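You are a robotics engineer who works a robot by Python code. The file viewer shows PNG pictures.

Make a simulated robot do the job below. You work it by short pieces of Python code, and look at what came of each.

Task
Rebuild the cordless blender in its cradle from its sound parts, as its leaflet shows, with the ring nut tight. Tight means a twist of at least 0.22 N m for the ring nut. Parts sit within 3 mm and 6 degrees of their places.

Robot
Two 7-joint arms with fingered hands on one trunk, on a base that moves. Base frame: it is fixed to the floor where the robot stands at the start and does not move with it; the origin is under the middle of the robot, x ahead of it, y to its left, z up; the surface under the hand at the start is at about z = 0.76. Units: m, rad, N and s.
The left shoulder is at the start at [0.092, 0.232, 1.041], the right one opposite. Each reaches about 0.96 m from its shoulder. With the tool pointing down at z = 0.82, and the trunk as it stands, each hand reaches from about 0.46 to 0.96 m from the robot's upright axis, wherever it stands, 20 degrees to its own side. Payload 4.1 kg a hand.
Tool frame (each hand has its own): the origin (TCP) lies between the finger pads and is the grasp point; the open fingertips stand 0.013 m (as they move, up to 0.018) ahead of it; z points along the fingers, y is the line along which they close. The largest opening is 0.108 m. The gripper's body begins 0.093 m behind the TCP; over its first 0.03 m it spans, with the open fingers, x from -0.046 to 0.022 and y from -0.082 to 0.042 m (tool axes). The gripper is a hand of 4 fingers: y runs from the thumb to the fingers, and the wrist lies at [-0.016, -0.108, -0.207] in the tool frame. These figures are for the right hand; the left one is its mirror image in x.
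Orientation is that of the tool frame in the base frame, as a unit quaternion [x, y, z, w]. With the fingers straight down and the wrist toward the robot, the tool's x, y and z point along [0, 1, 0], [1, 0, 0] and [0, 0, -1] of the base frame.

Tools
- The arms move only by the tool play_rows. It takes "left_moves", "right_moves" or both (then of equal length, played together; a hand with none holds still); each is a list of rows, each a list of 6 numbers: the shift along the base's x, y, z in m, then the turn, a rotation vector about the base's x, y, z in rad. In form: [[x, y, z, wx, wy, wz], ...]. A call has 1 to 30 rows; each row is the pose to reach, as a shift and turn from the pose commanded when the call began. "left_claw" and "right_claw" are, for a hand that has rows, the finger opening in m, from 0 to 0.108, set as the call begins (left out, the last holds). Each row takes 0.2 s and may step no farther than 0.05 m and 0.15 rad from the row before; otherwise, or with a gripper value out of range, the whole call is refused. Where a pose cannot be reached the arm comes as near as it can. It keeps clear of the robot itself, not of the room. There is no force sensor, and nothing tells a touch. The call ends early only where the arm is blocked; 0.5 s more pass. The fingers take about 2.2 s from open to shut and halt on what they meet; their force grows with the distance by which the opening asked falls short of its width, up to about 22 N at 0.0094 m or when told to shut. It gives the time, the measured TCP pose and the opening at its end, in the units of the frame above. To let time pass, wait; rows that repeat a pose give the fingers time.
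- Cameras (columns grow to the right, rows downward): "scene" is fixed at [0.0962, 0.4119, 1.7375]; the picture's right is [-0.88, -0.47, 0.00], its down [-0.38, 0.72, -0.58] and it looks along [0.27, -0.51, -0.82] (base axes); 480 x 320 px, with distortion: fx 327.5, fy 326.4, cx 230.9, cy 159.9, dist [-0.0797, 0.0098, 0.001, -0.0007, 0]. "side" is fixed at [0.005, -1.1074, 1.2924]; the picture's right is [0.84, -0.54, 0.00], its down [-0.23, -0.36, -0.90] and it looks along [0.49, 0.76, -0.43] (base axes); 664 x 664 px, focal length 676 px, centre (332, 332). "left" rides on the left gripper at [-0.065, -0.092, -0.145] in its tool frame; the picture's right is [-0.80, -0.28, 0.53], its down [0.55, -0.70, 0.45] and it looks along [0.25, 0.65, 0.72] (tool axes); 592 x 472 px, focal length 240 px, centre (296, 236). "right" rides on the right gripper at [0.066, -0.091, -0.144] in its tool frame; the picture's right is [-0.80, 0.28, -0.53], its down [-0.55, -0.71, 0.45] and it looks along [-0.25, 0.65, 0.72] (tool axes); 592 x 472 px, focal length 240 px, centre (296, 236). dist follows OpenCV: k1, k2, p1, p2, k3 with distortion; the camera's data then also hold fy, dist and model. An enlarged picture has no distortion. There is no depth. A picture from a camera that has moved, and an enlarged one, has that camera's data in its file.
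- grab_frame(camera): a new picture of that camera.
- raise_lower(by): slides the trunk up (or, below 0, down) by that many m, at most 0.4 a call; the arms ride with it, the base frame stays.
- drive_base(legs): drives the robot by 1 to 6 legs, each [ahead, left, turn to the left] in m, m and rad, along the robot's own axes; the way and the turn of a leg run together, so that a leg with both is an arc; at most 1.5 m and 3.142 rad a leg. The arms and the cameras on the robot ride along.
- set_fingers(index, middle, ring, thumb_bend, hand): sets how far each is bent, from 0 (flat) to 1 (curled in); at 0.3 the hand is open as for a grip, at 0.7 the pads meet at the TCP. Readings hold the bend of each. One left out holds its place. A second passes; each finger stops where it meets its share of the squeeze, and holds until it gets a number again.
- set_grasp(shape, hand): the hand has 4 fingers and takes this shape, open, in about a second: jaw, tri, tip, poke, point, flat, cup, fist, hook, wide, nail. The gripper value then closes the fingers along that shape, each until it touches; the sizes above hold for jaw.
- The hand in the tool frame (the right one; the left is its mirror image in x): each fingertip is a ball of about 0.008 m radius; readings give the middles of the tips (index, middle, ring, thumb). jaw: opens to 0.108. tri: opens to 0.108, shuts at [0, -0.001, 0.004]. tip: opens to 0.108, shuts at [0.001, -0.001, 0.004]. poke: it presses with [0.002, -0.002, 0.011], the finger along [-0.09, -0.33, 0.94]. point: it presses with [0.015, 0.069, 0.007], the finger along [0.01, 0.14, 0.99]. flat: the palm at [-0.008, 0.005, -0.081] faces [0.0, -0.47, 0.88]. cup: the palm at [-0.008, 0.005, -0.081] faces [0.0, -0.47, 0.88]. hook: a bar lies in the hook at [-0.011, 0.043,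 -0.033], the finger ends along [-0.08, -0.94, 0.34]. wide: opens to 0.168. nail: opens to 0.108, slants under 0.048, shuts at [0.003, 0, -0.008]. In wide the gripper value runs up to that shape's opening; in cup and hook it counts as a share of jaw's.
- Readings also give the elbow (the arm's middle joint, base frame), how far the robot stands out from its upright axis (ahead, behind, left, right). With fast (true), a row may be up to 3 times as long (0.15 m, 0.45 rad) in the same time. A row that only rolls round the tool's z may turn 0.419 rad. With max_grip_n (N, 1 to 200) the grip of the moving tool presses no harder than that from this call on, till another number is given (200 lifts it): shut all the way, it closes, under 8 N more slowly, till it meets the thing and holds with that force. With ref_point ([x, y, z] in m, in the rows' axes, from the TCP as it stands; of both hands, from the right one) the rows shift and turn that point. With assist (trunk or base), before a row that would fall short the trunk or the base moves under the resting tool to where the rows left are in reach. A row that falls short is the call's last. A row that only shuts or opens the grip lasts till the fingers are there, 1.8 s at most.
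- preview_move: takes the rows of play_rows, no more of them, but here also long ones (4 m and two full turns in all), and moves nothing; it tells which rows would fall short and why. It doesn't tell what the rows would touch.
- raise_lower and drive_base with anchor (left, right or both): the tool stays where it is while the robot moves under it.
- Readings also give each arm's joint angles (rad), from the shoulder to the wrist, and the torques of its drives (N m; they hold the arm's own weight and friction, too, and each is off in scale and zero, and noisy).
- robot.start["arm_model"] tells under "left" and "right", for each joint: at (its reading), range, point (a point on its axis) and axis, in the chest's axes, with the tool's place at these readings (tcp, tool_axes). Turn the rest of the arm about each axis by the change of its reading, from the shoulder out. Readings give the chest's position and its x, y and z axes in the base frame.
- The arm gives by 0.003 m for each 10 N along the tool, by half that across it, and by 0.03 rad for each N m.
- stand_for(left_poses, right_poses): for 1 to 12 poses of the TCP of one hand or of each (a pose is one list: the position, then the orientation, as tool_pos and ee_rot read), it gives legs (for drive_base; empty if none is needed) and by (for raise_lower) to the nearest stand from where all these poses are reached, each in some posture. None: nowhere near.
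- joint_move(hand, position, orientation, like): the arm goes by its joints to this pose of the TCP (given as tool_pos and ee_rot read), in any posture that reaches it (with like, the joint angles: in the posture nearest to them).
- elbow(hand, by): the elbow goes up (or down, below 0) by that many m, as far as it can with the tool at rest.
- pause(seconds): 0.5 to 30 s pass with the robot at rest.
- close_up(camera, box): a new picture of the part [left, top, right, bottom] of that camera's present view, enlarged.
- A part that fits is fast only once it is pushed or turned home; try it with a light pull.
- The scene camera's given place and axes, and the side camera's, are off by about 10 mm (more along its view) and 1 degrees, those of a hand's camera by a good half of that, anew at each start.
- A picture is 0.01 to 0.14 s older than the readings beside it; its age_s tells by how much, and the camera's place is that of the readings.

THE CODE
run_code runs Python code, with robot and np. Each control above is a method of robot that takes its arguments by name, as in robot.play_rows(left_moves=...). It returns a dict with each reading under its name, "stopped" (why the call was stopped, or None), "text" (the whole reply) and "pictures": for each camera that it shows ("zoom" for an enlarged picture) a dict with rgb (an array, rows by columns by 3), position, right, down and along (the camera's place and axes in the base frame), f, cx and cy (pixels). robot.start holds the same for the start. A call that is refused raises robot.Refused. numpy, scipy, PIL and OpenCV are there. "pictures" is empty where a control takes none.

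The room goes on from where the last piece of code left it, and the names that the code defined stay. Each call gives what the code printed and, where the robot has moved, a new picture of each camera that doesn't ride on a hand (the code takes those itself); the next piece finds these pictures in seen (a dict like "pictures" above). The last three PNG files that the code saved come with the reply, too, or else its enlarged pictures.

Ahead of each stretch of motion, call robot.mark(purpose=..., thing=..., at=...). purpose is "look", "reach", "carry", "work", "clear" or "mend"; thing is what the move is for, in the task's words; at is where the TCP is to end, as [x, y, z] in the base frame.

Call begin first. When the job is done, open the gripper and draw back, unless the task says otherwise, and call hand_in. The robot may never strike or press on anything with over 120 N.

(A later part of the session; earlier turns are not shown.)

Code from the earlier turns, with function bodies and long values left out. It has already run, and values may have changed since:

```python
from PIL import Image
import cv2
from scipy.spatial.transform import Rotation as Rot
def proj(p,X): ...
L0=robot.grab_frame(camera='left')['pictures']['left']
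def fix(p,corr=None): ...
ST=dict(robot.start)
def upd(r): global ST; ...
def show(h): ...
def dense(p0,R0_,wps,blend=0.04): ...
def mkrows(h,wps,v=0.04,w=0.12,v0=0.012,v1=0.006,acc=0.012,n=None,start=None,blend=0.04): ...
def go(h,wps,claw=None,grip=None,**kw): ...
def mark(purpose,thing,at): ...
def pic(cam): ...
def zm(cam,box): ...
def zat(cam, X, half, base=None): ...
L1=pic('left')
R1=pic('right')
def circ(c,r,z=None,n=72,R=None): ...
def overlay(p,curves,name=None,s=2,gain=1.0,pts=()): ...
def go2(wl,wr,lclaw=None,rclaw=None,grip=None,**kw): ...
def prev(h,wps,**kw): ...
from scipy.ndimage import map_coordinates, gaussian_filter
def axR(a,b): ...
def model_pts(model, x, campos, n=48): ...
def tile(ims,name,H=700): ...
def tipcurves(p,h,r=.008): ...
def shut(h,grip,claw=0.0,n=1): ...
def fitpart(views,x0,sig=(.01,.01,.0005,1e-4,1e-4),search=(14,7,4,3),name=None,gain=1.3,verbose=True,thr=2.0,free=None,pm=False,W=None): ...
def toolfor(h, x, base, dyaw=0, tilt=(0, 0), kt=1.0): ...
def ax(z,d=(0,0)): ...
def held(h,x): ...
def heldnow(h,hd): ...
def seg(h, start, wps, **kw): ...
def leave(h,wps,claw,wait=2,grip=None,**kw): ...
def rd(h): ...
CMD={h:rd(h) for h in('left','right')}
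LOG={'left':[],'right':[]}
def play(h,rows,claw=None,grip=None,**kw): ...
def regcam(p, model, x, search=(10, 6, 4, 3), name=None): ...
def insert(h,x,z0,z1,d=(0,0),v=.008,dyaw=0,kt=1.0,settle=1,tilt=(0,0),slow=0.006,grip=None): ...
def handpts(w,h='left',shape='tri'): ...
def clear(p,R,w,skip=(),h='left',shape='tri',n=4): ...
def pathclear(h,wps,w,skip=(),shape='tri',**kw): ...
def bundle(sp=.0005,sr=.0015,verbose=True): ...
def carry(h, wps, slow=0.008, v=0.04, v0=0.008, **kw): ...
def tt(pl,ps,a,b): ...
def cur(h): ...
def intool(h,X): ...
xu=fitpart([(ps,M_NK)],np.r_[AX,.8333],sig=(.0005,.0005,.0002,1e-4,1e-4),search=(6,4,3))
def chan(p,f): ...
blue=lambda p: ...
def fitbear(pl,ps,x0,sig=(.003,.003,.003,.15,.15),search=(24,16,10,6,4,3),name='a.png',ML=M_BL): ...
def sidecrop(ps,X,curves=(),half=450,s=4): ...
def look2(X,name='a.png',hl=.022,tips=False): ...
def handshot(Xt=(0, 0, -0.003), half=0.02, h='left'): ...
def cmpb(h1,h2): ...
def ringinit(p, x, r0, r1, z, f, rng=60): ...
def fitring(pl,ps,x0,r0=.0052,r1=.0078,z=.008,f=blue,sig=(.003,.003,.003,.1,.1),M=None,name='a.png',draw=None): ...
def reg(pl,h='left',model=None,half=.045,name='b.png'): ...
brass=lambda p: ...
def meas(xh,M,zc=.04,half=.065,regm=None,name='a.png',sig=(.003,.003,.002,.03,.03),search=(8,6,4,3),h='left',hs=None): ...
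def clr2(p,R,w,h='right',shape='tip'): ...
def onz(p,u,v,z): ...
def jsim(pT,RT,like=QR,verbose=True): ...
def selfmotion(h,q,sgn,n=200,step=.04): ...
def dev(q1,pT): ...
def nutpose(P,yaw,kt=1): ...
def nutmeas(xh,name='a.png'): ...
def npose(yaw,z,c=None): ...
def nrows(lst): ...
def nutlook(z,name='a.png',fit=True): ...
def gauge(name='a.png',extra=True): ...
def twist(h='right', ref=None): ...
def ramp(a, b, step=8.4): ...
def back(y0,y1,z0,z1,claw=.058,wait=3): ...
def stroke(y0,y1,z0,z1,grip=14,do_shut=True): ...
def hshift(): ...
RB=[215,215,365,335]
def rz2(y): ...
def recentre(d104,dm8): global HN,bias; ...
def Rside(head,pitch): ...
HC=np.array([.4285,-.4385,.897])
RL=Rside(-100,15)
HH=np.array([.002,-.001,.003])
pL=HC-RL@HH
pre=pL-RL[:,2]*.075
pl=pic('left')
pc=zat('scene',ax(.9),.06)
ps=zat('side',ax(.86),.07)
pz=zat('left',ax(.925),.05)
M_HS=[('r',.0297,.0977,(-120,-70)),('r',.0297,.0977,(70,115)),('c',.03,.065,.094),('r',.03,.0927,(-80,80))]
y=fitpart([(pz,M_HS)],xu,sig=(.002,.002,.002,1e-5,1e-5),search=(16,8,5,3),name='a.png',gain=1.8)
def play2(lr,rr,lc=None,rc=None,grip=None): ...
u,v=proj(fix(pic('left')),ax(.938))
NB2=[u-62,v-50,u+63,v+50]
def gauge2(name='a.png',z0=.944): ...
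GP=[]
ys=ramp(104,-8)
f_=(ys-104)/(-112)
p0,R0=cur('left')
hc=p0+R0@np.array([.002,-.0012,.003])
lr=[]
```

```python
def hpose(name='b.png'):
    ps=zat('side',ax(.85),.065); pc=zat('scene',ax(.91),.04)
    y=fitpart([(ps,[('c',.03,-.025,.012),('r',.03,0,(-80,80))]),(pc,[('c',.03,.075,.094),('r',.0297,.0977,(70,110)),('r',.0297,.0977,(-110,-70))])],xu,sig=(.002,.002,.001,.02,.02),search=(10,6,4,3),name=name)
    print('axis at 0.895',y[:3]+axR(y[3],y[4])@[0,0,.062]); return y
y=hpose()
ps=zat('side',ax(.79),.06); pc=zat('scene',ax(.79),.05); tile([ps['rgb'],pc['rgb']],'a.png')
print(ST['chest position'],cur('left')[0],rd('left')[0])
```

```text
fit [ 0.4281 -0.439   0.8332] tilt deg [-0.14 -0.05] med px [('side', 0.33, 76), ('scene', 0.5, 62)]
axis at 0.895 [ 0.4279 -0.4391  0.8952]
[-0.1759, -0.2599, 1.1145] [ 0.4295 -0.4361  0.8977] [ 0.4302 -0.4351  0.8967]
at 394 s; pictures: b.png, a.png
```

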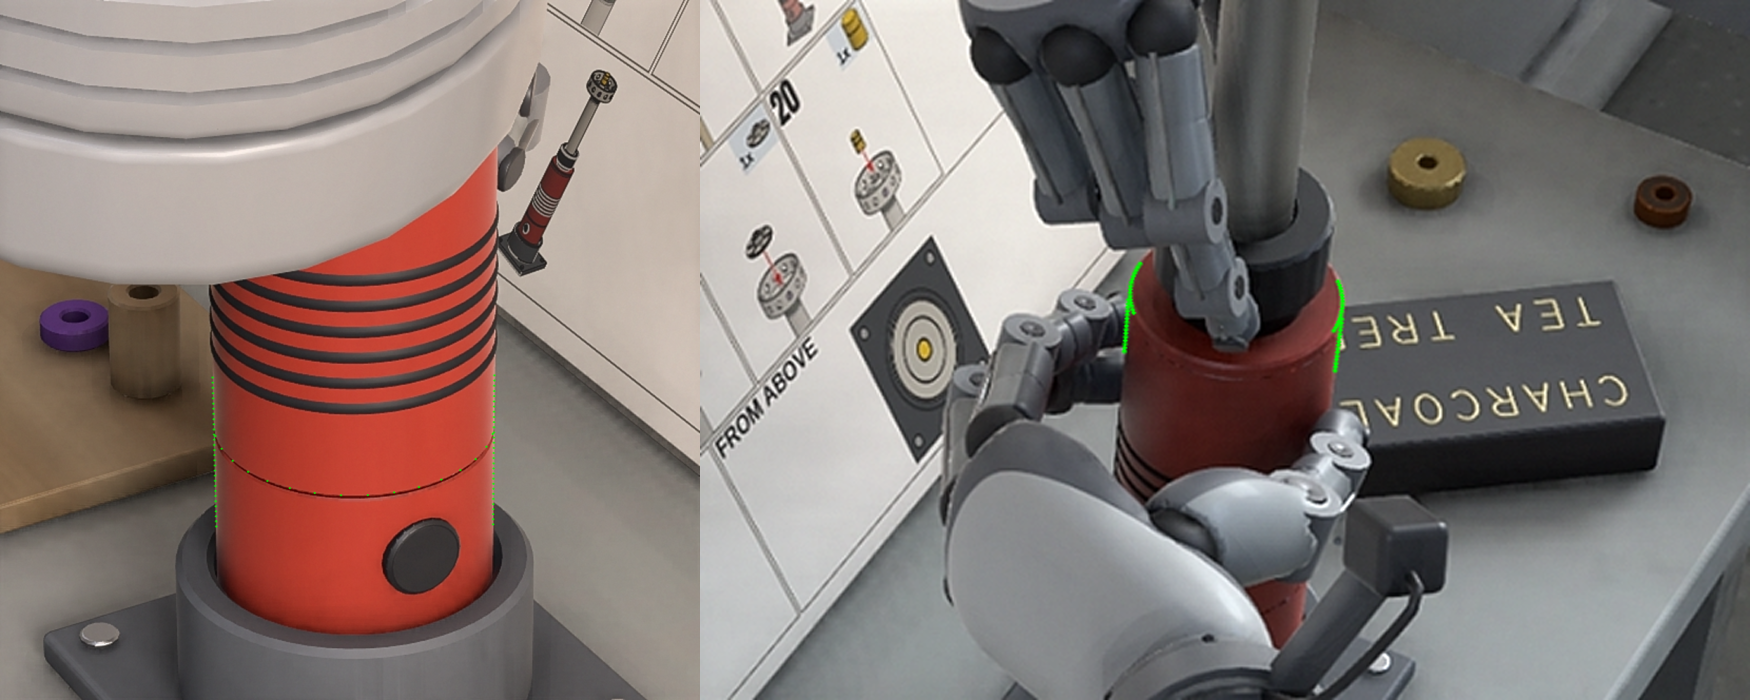

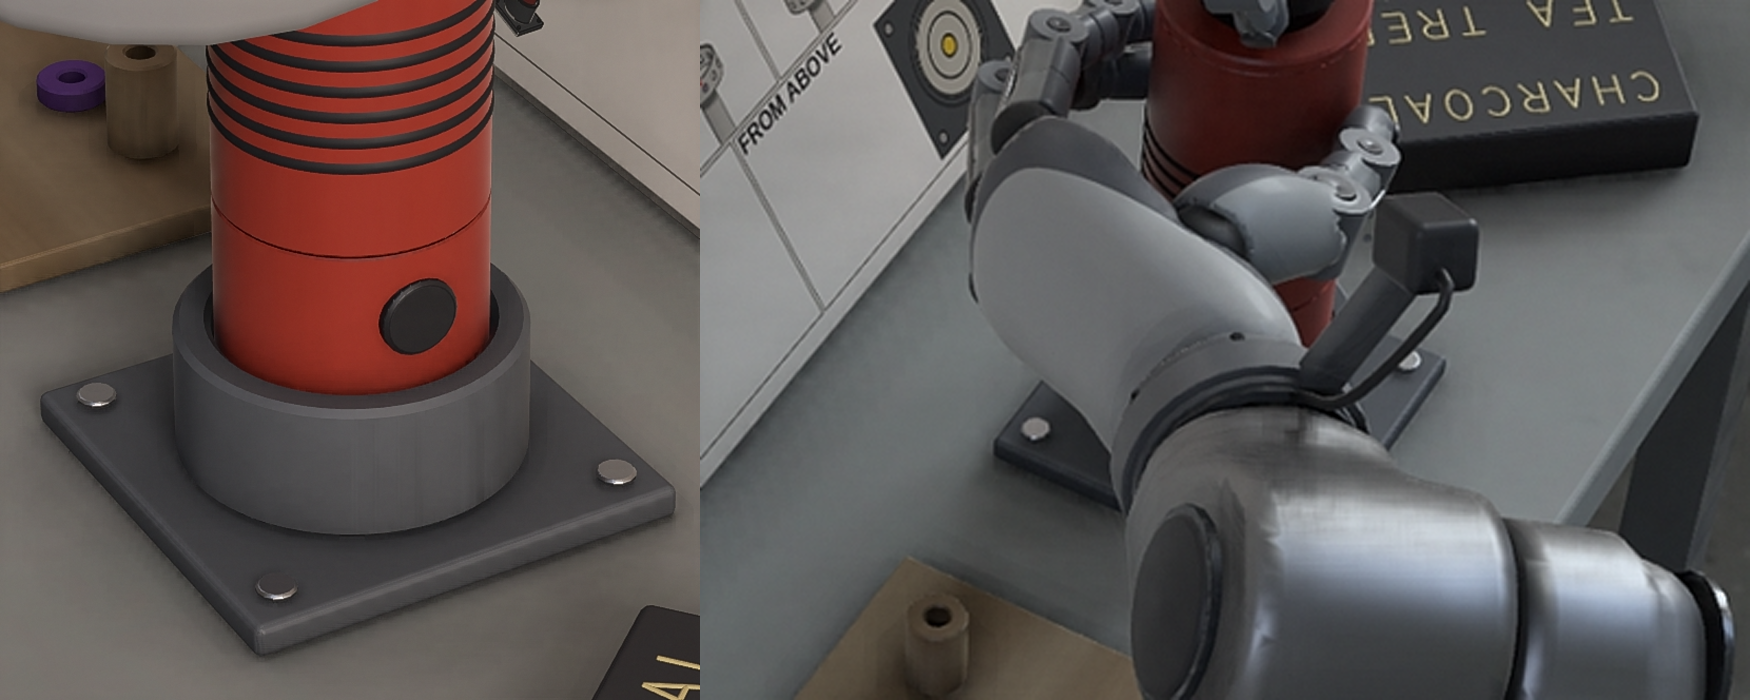

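```python
def rotbetween(a,b):
    # small rotation of the camera between two zooms of the same far background, in the base frame (mrad)
    ga=cv2.cvtColor(a['rgb'],cv2.COLOR_RGB2GRAY); gb=cv2.cvtColor(b['rgb'],cv2.COLOR_RGB2GRAY)
    ga=cv2.equalizeHist(ga); gb=cv2.equalizeHist(gb)
    p0=cv2.goodFeaturesToTrack(ga,200,.05,10); p1,st,er=cv2.calcOpticalFlowPyrLK(ga,gb,p0,None,winSize=(31,31),maxLevel=4)
    d=np.median((p1-p0).reshape(-1,2)[st.ravel()==1],axis=0); c=np.median(p0.reshape(-1,2),axis=0); q=fix(a)
    ray=lambda uv:(lambda v:v/np.linalg.norm(v))(q['along']+q['right']*(uv[0]-q['cx'])/q['f']+q['down']*(uv[1]-q['cy'])/q['f'])
    v0,v1=ray(c),ray(c+d); az=lambda v:np.arctan2(v[1],v[0]); el=lambda v:np.arcsin(v[2])
    return np.round([-(az(v1)-az(v0))*1e3,-(el(v1)-el(v0))*1e3],1)
LBG=[470,230,590,326]; RBG=[20,20,170,140]
def cycle(z,name='a.png',last=False,y1=-8):
    l0=zm('left',LBG)
    r=stroke(104,y1,z,z-.0007,grip=200); t1=twist('right'); tl1=twist('left'); print('left tips',r['left_fingertips'],r['left_joint torques'])
    l1=zm('left',LBG); r1=zm('right',RBG); n1=zm('left',NB2); h1=zm('right',RB)
    if last: return l0,l1,r1,n1,h1
    mark('clear','ring nut',cur('right')[0]); r=play('right',[[0]*6],claw=.058); print(r['right_joint torques'],r['left_joint torques'])
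    l2=zm('left',LBG); r2=zm('right',RBG)
    print('left cam turn loaded vs free (az,el mrad)',rotbetween(l2,l1),'start vs free',rotbetween(l2,l0),' right',rotbetween(r2,r1))
    r=back(y1,104,z-.0007,z-.0008,wait=0); zn=gauge2(name,z0=z-.0005); return zn,(l1,l2,r1,r2,n1,h1)
pl=pic('left'); pr=pic('right'); tile([pl['rgb'],zm('left',LBG)['rgb']],'b.png')
zn,D5=cycle(.9426); tile([D5[0]['rgb'],D5[2]['rgb'],D5[4]['rgb'],D5[5]['rgb']],'c.png')
```

```text
read-cmd mm [-0.1  0.6 -0.9] mrad [5.2 4.7 2.5]
right t 394.8 [ 0.4243 -0.4392  0.9589] ypr [104.   -0.   24.2] w 0.0422 tip q [ 1.28  0.84 -0.87  1.36  2.19 -1.77 -0.76] elb [0.2445, -0.6823, 1.1059]
[[-0.0003, 0.0273, 0.004], [-0.0091, -0.0036, -0.0529], [-0.027, -0.0076, -0.0621], [-0.0026, -0.031, 0.0024]] [0.56, 0.94, 0.96, 0.53]
  read-cmd mm [-0.6  0.2  0.5] mrad [ 0.6  1.7 -3.3]
right t 398.3 [ 0.431  -0.4374  0.9582] ypr [-8.   0.  24.2] w 0.037 tip q [ 1.02  1.24 -0.99  2.31  0.87 -1.14  1.69] elb [0.1276, -0.8057, 1.102]
[-0.0018, 0.0249, 0.0039] [-0.0026, -0.031, 0.0024] [17.94, 10.26, 8.36, -0.81, -1.4, -0.09, -0.13]
left tips [[-0.0094, 0.0322, 0.0037], [0.009, 0.0332, 0.0051], [0.0269, -0.0034, -0.0717], [0.0039, -0.0369, 0.0026]] [22.73, -3.91, 2.5, 7.3, -1.36, 2.05, -0.54]
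  read-cmd mm [0.4 0.7 0.3] mrad [ 0.6  1.7 -3.3]
[19.63, 9.66, 9.47, 0.4, -1.47, 0.45, -0.01] [24.45, -4.1, 2.85, 6.73, -1.28, 2.14, -0.44]
left cam turn loaded vs free (az,el mrad) [-0.3  0.2] start vs free [0.2 0.1]  right [2.4 0.1]
  read-cmd mm [ 0.4 -0.4 -0.7] mrad [ 4.9  0.3 -1.5]
right t 403.5 [ 0.4243 -0.4392  0.9581] ypr [104.   -0.   24.2] w 0.0607 tip q [ 1.28  0.84 -0.88  1.36  2.2  -1.76 -0.76] elb [0.2421, -0.6839, 1.107]
housing [ 0.4273 -0.4393  0.8317] nut bottom z 0.9419 score 1.91
at 404 s; pictures: scene, side, b.png, a.png, c.png
```

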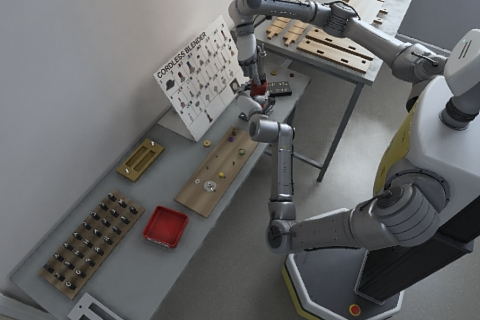

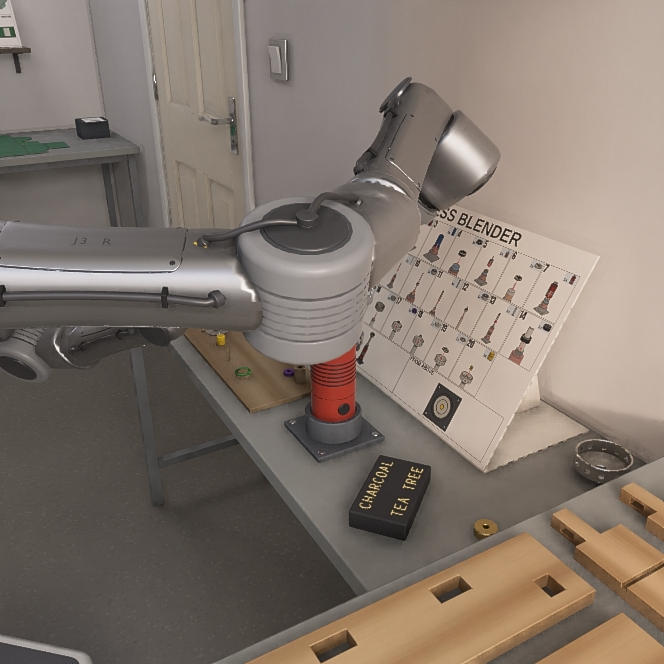

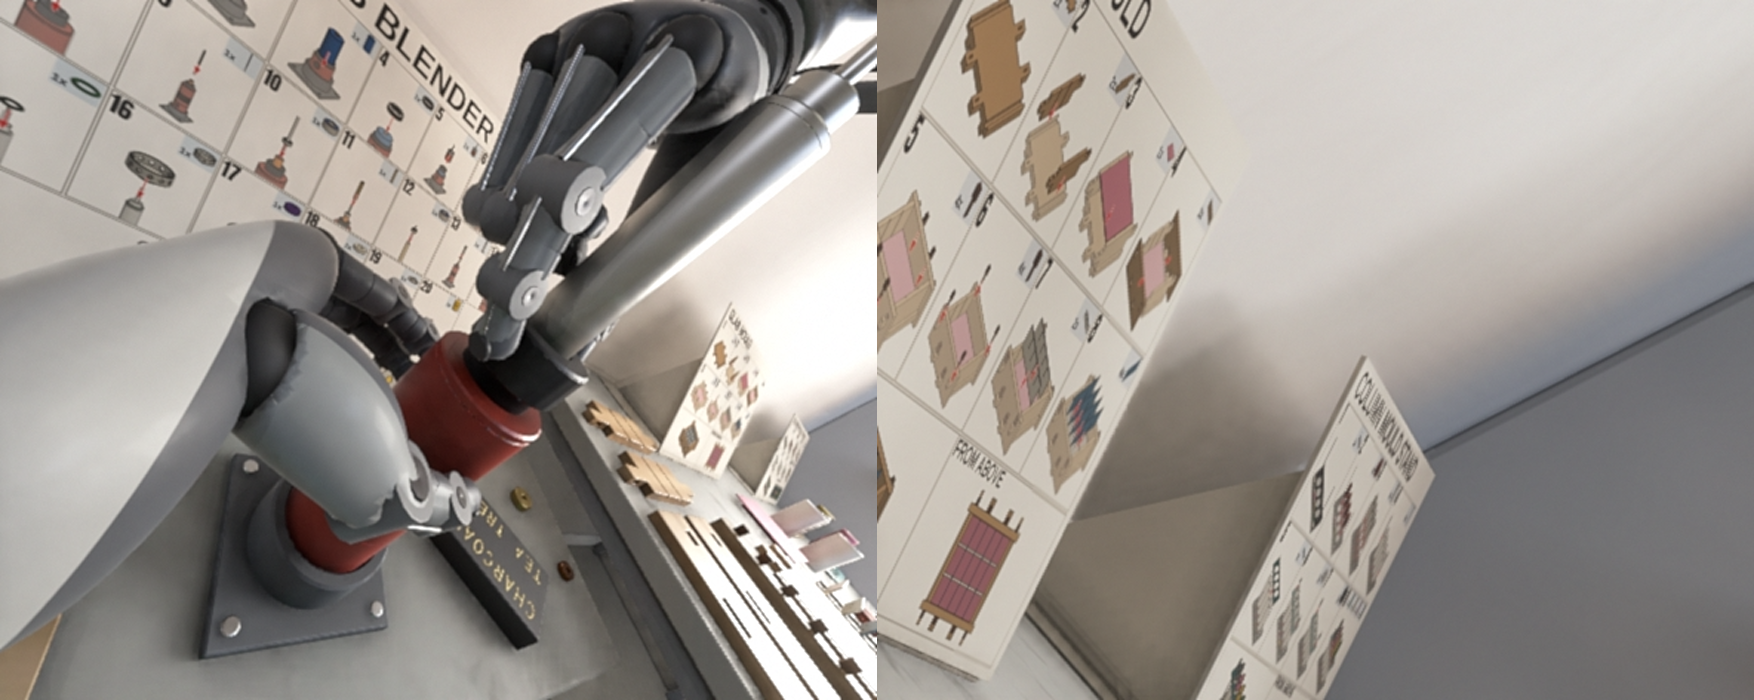

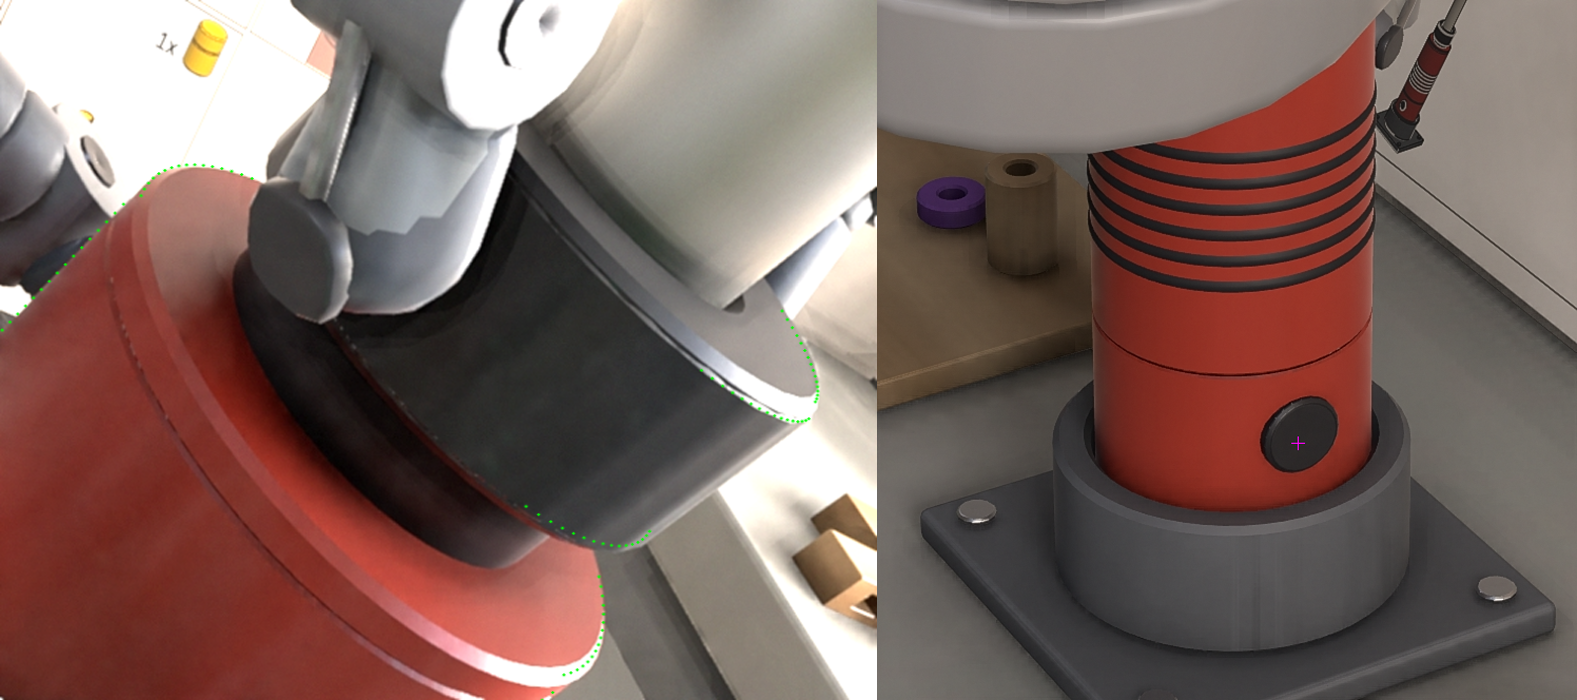

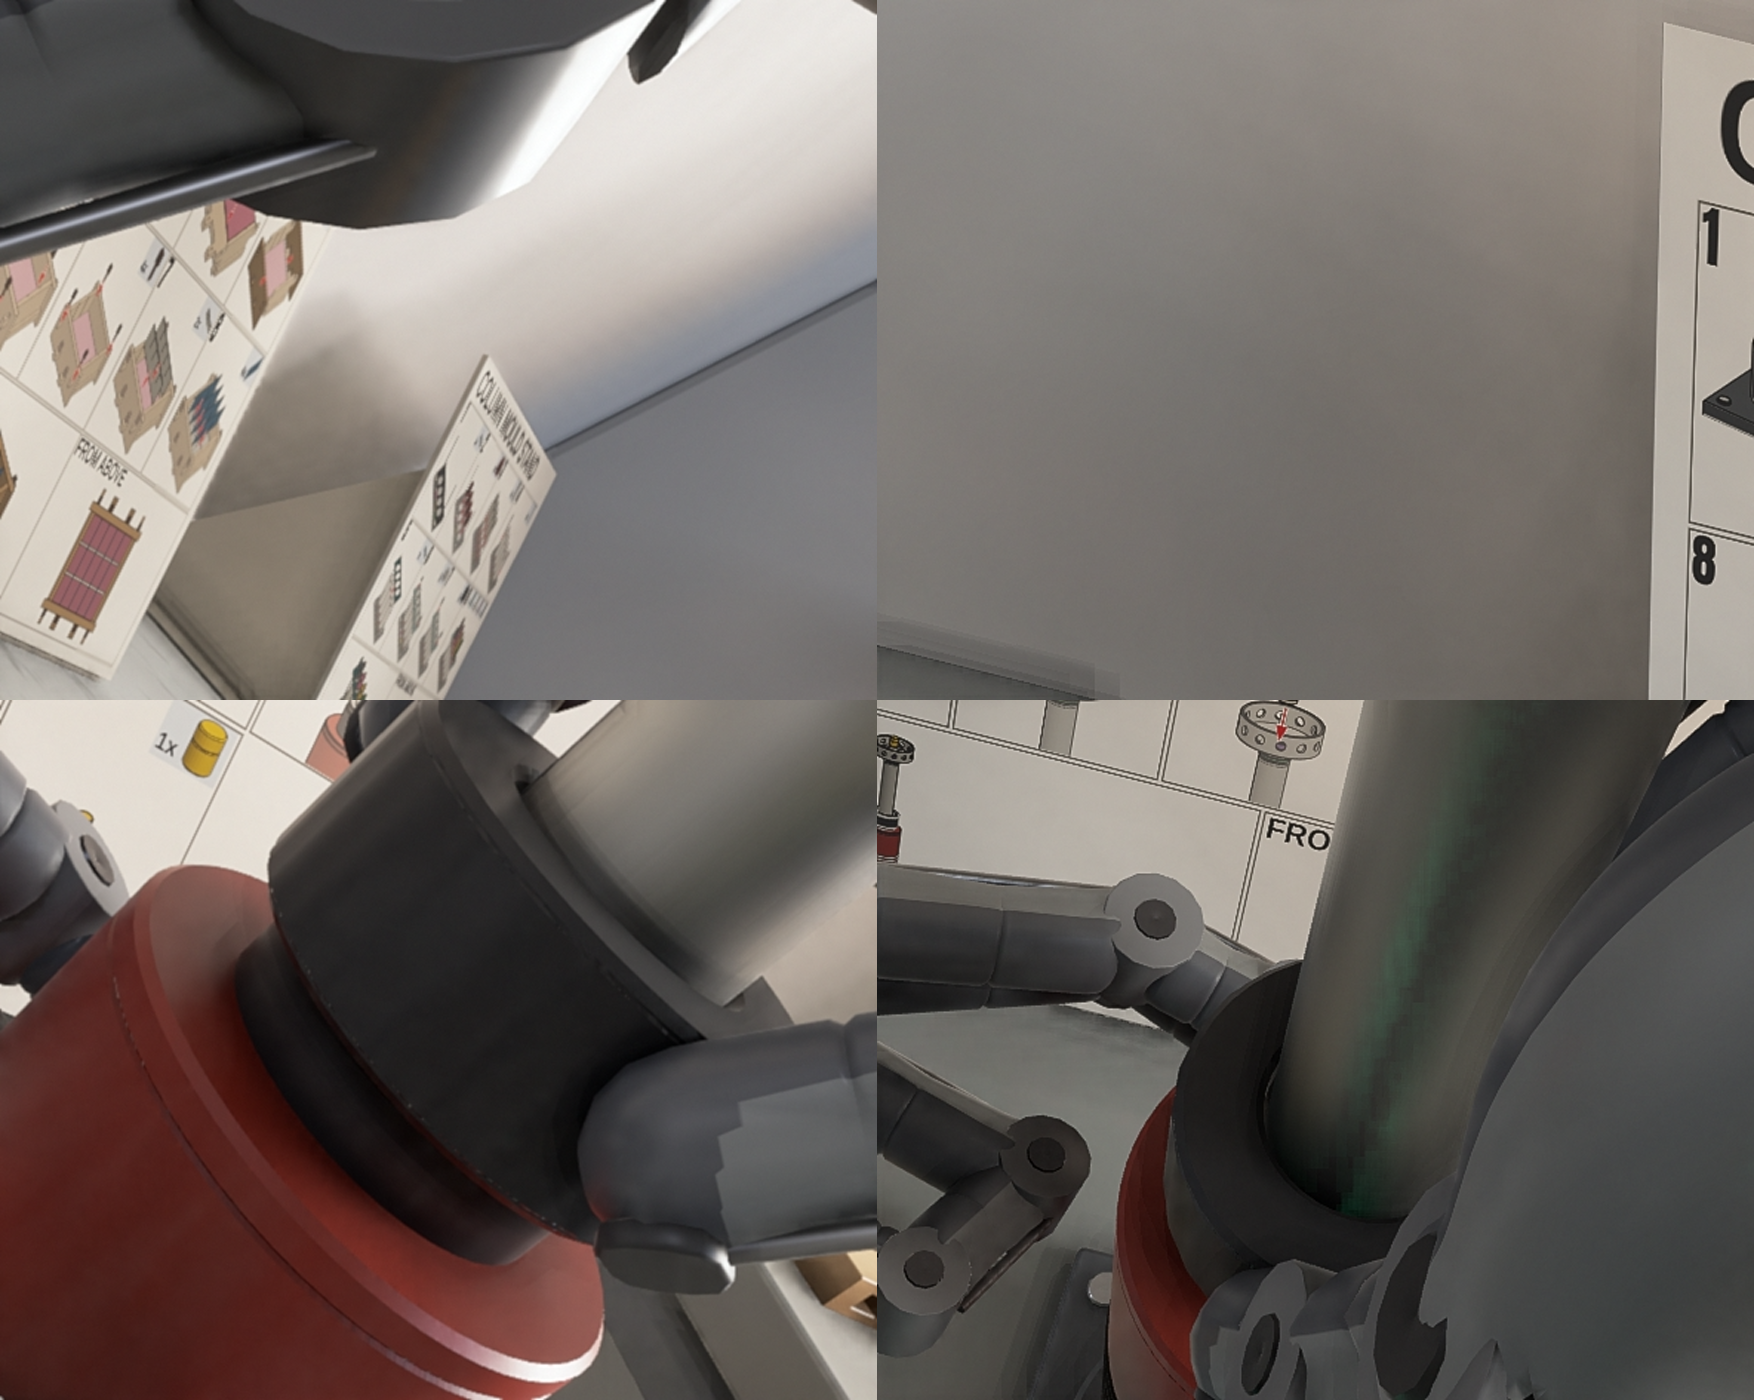

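```python
LBG=[490,280,590,360]; RBG=[160,30,330,165]
for i in range(2):
    zprev=zn
    zn,D_=cycle(zn+.0002,name='a.png'); g=rotbetween(D_[1],D_[0])
    if zprev-zn<.0003 or abs(g[0])>1.5: break
tile([D_[0]['rgb'],D_[2]['rgb'],D_[4]['rgb'],D_[5]['rgb']],'c.png')
```

```text
read-cmd mm [ 0.4 -0.2 -1. ] mrad [ 4.1  0.2 -5.4]
right t 404.8 [ 0.4243 -0.4392  0.9581] ypr [104.   -0.   24.2] w 0.0427 tip q [ 1.28  0.84 -0.88  1.36  2.2  -1.76 -0.76] elb [0.2437, -0.6877, 1.109]
[[0.0013, 0.0255, 0.0042], [-0.0088, -0.0041, -0.0533], [-0.0272, -0.0072, -0.0626], [-0.0025, -0.0309, 0.0033]] [0.56, 0.94, 0.96, 0.53]
  read-cmd mm [-0.6  0.5 -0. ] mrad [ 1.6 -4.4  4.1]
right t 408.3 [ 0.431  -0.4374  0.9577] ypr [-8.   0.  24.2] w 0.0371 tip q [ 1.08  1.28 -1.09  2.31  0.85 -1.09  1.73] elb [0.1254, -0.8093, 1.1222]
[0.001, 0.025, 0.0042] [-0.0025, -0.0309, 0.0033] [20.1, 9.68, 9.68, -1.15, -1.82, 0.2, -0.01]
left tips [[-0.0094, 0.0322, 0.0037], [0.0089, 0.0327, 0.0058], [0.0269, -0.0034, -0.0717], [0.0039, -0.0369, 0.0026]] [22.7, -3.09, 2.24, 6.63, -1.27, 2.12, -0.6]
  read-cmd mm [-0.2  0.  -0. ] mrad [-1.3 -1.7  6.1]
[19.38, 9.14, 9.46, 0.09, -1.47, 0.4, -0.02] [24.29, -3.34, 3.02, 5.98, -1.34, 1.99, -0.55]
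left cam turn loaded vs free (az,el mrad) [-0.3 -0.1] start vs free [0.1 0.1]  right [1.  1.1]
  read-cmd mm [-0.2 -0.7 -0.2] mrad [ 4.   4.5 -3.3]
right t 413.5 [ 0.4243 -0.4392  0.9576] ypr [104.   -0.   24.2] w 0.0597 tip q [ 1.3   0.85 -0.92  1.35  2.22 -1.74 -0.78] elb [0.2462, -0.6815, 1.1149]
housing [ 0.4266 -0.4386  0.8319] nut bottom z 0.9412 score 2.20
  read-cmd mm [-0.3 -0.5 -0.5] mrad [ 1.4  6.2 -4.9]
right t 414.8 [ 0.4243 -0.4392  0.9576] ypr [104.   -0.   24.2] w 0.0419 tip q [ 1.3   0.85 -0.92  1.36  2.22 -1.74 -0.77] elb [0.2462, -0.6815, 1.1149]
[[0.0001, 0.0266, 0.0036], [-0.0094, -0.0041, -0.0534], [-0.0276, -0.0079, -0.0623], [-0.0034, -0.0308, 0.0025]] [0.56, 0.95, 0.97, 0.52]
  read-cmd mm [-0.   0.3  0.3] mrad [ 4.6 -0.6 -0.8]
right t 418.3 [ 0.431  -0.4374  0.957 ] ypr [-8.   0.  24.2] w 0.0377 tip q [ 1.12  1.29 -1.14  2.31  0.84 -1.06  1.76] elb [0.1254, -0.8105, 1.1369]
[0.0003, 0.0247, 0.0041] [-0.0034, -0.0308, 0.0025] [19.05, 10.32, 9.71, -0.79, -1.81, -0.02, -0.09]
left tips [[-0.0094, 0.0322, 0.0037], [0.0087, 0.0319, 0.0042], [0.0269, -0.0034, -0.0717], [0.0039, -0.0369, 0.0026]] [23.19, -3.39, 2.98, 7.25, -1.64, 1.73, -0.49]
  read-cmd mm [ 0.2 -0.9  0.8] mrad [ 1.9 -0.4 -0.9]
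[19.33, 8.84, 9.3, 0.01, -1.43, 0.41, -0.04] [23.92, -3.8, 2.55, 6.28, -1.5, 2.2, -0.42]
left cam turn loaded vs free (az,el mrad) [-0.6  0.3] start vs free [0.6 0.1]  right [ 3.6 -0.2]
  read-cmd mm [-0.3 -0.1  2. ] mrad [ 0.6 -0.2 -2.6]
right t 423.5 [ 0.4243 -0.4392  0.9569] ypr [104.   -0.   24.2] w 0.0601 tip q [ 1.33  0.86 -0.97  1.35  2.25 -1.72 -0.8 ] elb [0.2421, -0.6829, 1.1261]
housing [ 0.4263 -0.4385  0.8319] nut bottom z 0.9406 score 2.24
at 424 s; pictures: scene, side, a.png, c.png
```

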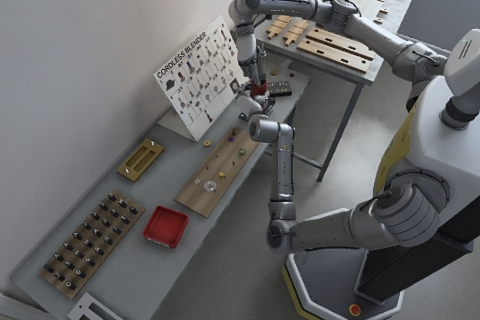

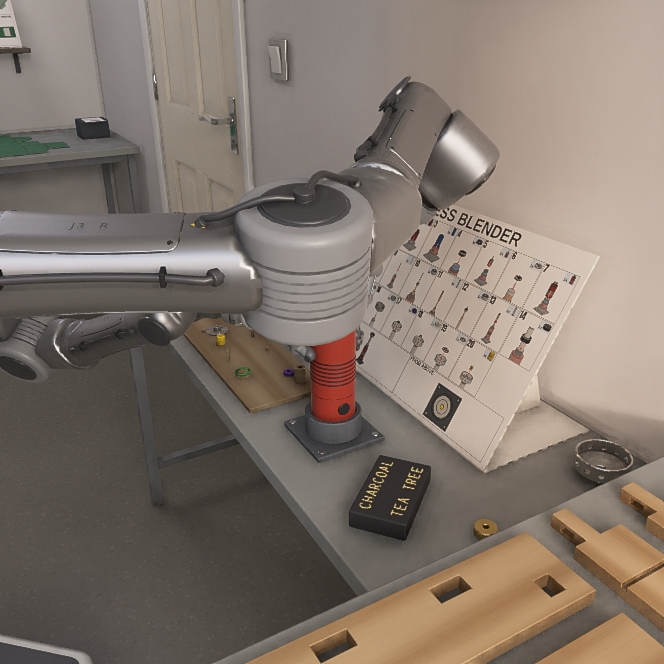

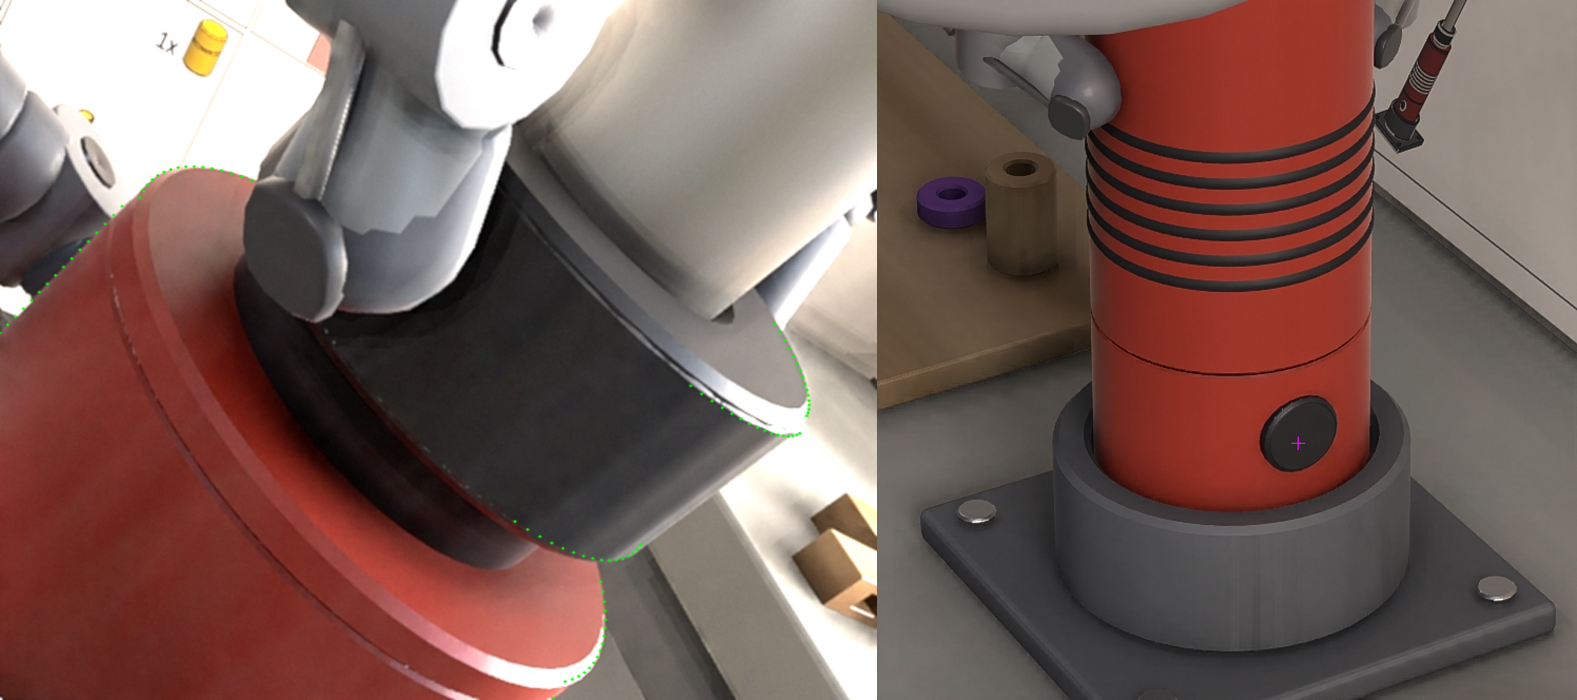

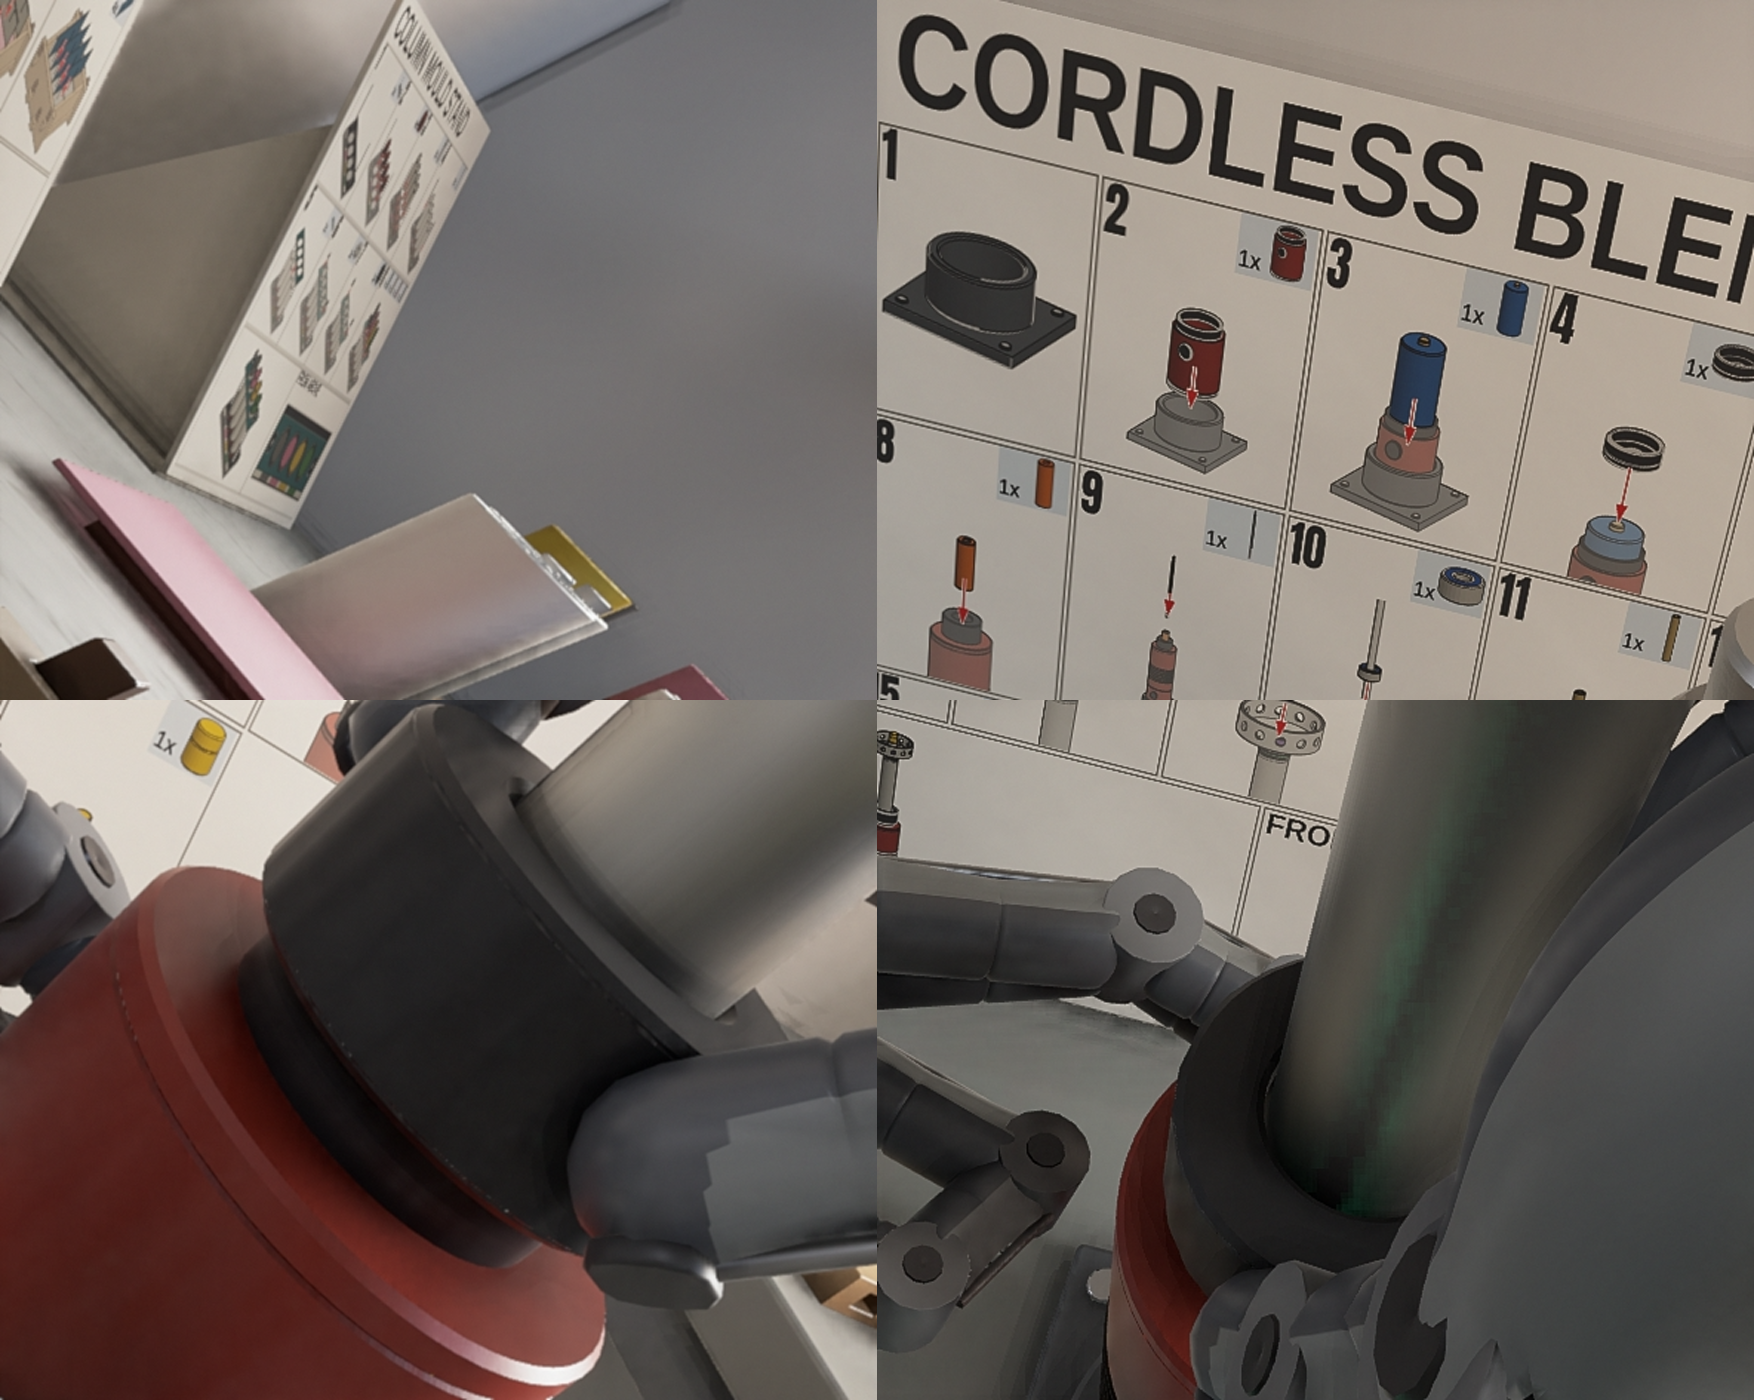

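```python
def cycle2(z,name='a.png'):
    global L0,L1,R1,N1
    L0=zm('left',LBG); tq0=ST['left_joint torques']
    r=stroke(104,-8,z,z-.0007,grip=200); print('left tips',r['left_fingertips'],tq0,r['left_joint torques'])
    L1=zm('left',LBG); R1=zm('right',RBG); N1=zm('left',NB2); g=rotbetween(L0,L1); print('left cam turn',g)
    if abs(g[0])>2.2: return None
    r=back(-8,104,z-.0007,z-.0007); return gauge2(name,z0=z-.0007)
for i in range(3):
    zprev=zn; z_=cycle2(zn+.0002)
    if z_ is None: print('tight?'); break
    zn=z_
    if zprev-zn<.0003: break
tile([N1['rgb'],zat('side',ax(.86),.08)['rgb']],'c.png')
```

```text
read-cmd mm [ 0.3 -0.  -0.8] mrad [ 1.   0.2 -0.4]
right t 425.2 [ 0.4243 -0.4392  0.9569] ypr [104.   -0.   24.2] w 0.0393 tip q [ 1.32  0.86 -0.97  1.35  2.25 -1.72 -0.8 ] elb [0.2443, -0.6851, 1.1219]
[[-0.0005, 0.0262, 0.0043], [-0.009, -0.0047, -0.057], [-0.0265, -0.0074, -0.0647], [-0.0031, -0.0307, 0.0024]] [0.56, 0.97, 0.98, 0.55]
  read-cmd mm [-1.   0.5  0.5] mrad [-1.2 -0.5  0.6]
right t 428.7 [ 0.431  -0.4374  0.9564] ypr [-8.   0.  24.2] w 0.0375 tip q [ 1.19  1.31 -1.22  2.32  0.85 -1.03  1.78] elb [0.1235, -0.8122, 1.1439]
[-0.0009, 0.0253, 0.0035] [-0.0031, -0.0307, 0.0024] [19.93, 9.04, 9.33, -1.89, -1.76, -0.14, -0.05]
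left tips [[-0.0094, 0.0322, 0.0037], [0.0087, 0.0319, 0.0042], [0.0269, -0.0034, -0.0717], [0.0039, -0.0369, 0.0026]] [24.17, -3.72, 2.1, 7.05, -1.34, 2.28, -0.48] [22.34, -2.27, 3.59, 6.73, -1.3, 1.9, -0.74]
left cam turn [-0.7 -0. ]
  read-cmd mm [-0.6  0.6  1.5] mrad [1.2 2.2 1.5]
right t 434.2 [ 0.4243 -0.4392  0.9564] ypr [104.   -0.   24.2] w 0.0603 tip q [ 1.36  0.88 -1.04  1.35  2.29 -1.69 -0.83] elb [0.2418, -0.6867, 1.1333]
housing [ 0.4267 -0.4391  0.8326] nut bottom z 0.9400 score 2.07
  read-cmd mm [ 0.4 -0.   0.5] mrad [ 0.7  2.2 -0.5]
right t 435.5 [ 0.4243 -0.4392  0.9564] ypr [104.   -0.   24.2] w 0.043 tip q [ 1.36  0.88 -1.04  1.35  2.29 -1.69 -0.83] elb [0.2418, -0.6867, 1.1333]
[[-0.0004, 0.0258, 0.0038], [-0.0091, -0.0041, -0.0538], [-0.0269, -0.0071, -0.0621], [-0.002, -0.0317, 0.003]] [0.56, 0.95, 0.96, 0.52]
  read-cmd mm [-0.9  0.6  1.1] mrad [ 6.5  1.5 -4.7]
right t 439.0 [ 0.431  -0.4374  0.9558] ypr [-8.   0.  24.2] w 0.038 tip q [ 1.23  1.33 -1.29  2.31  0.83 -0.99  1.81] elb [0.1248, -0.8095, 1.1581]
[0.0007, 0.025, 0.0042] [-0.002, -0.0317, 0.003] [19.14, 9.29, 9.41, -1.12, -1.55, 0.15, -0.02]
left tips [[-0.0098, 0.032, 0.0041], [0.0087, 0.0319, 0.0042], [0.0269, -0.0034, -0.0717], [0.0039, -0.0369, 0.0026]] [23.38, -2.56, 2.81, 6.92, -1.38, 2.29, -0.67] [22.66, -3.6, 2.37, 6.37, -1.28, 1.81, -0.58]
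left cam turn [-1.   0.1]
  read-cmd mm [-0.2 -0.   0.2] mrad [-1.3 -0.5 -2.2]
right t 444.1 [ 0.4243 -0.4392  0.9558] ypr [104.   -0.   24.2] w 0.0602 tip q [ 1.37  0.88 -1.07  1.35  2.3  -1.68 -0.83] elb [0.2438, -0.6868, 1.1404]
housing [ 0.4265 -0.4375  0.8325] nut bottom z 0.9394 score 2.11
  read-cmd mm [-0.2  0.3 -0.3] mrad [ 0.7  2.2 -0.5]
right t 445.5 [ 0.4243 -0.4392  0.9558] ypr [104.   -0.   24.2] w 0.0421 tip q [ 1.37  0.88 -1.07  1.35  2.3  -1.68 -0.84] elb [0.245, -0.6842, 1.1388]
[[-0.0002, 0.0258, 0.0042], [-0.0093, -0.0038, -0.0534], [-0.0262, -0.0071, -0.0621], [-0.0029, -0.0318, 0.0029]] [0.56, 0.94, 0.97, 0.53]
  read-cmd mm [-0.6  1.1  0.7] mrad [10.6  0.9  3.9]
right t 449.0 [ 0.431  -0.4374  0.9552] ypr [-8.   0.  24.2] w 0.0364 tip q [ 1.3   1.35 -1.39  2.31  0.82 -0.93  1.84] elb [0.1242, -0.8088, 1.1735]
[0.0052, 0.0243, 0.0053] [-0.0027, -0.0328, 0.003] [18.85, 9.12, 8.34, -2.07, -1.38, -0.7, -0.07]
left tips [[-0.0098, 0.032, 0.0041], [0.0089, 0.0324, 0.004], [0.0269, -0.0034, -0.0717], [0.0039, -0.0369, 0.0026]] [23.73, -2.94, 2.41, 6.57, -1.13, 1.99, -0.49] [22.68, -1.93, 3.17, 6.92, -1.5, 1.8, -0.52]
left cam turn [-1.9 -0.9]
  read-cmd mm [ 1.2 -0.4  0.1] mrad [ 0.5  4.1 -0.5]
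right t 453.8 [ 0.4243 -0.4392  0.9552] ypr [104.   -0.   24.2] w 0.0599 tip q [ 1.43  0.89 -1.17  1.34  2.36 -1.64 -0.88] elb [0.2435, -0.682, 1.1558]
housing [ 0.4282 -0.4403  0.8337] nut bottom z 0.9392 score 1.88
at 454 s; pictures: scene, side, a.png, c.png
```

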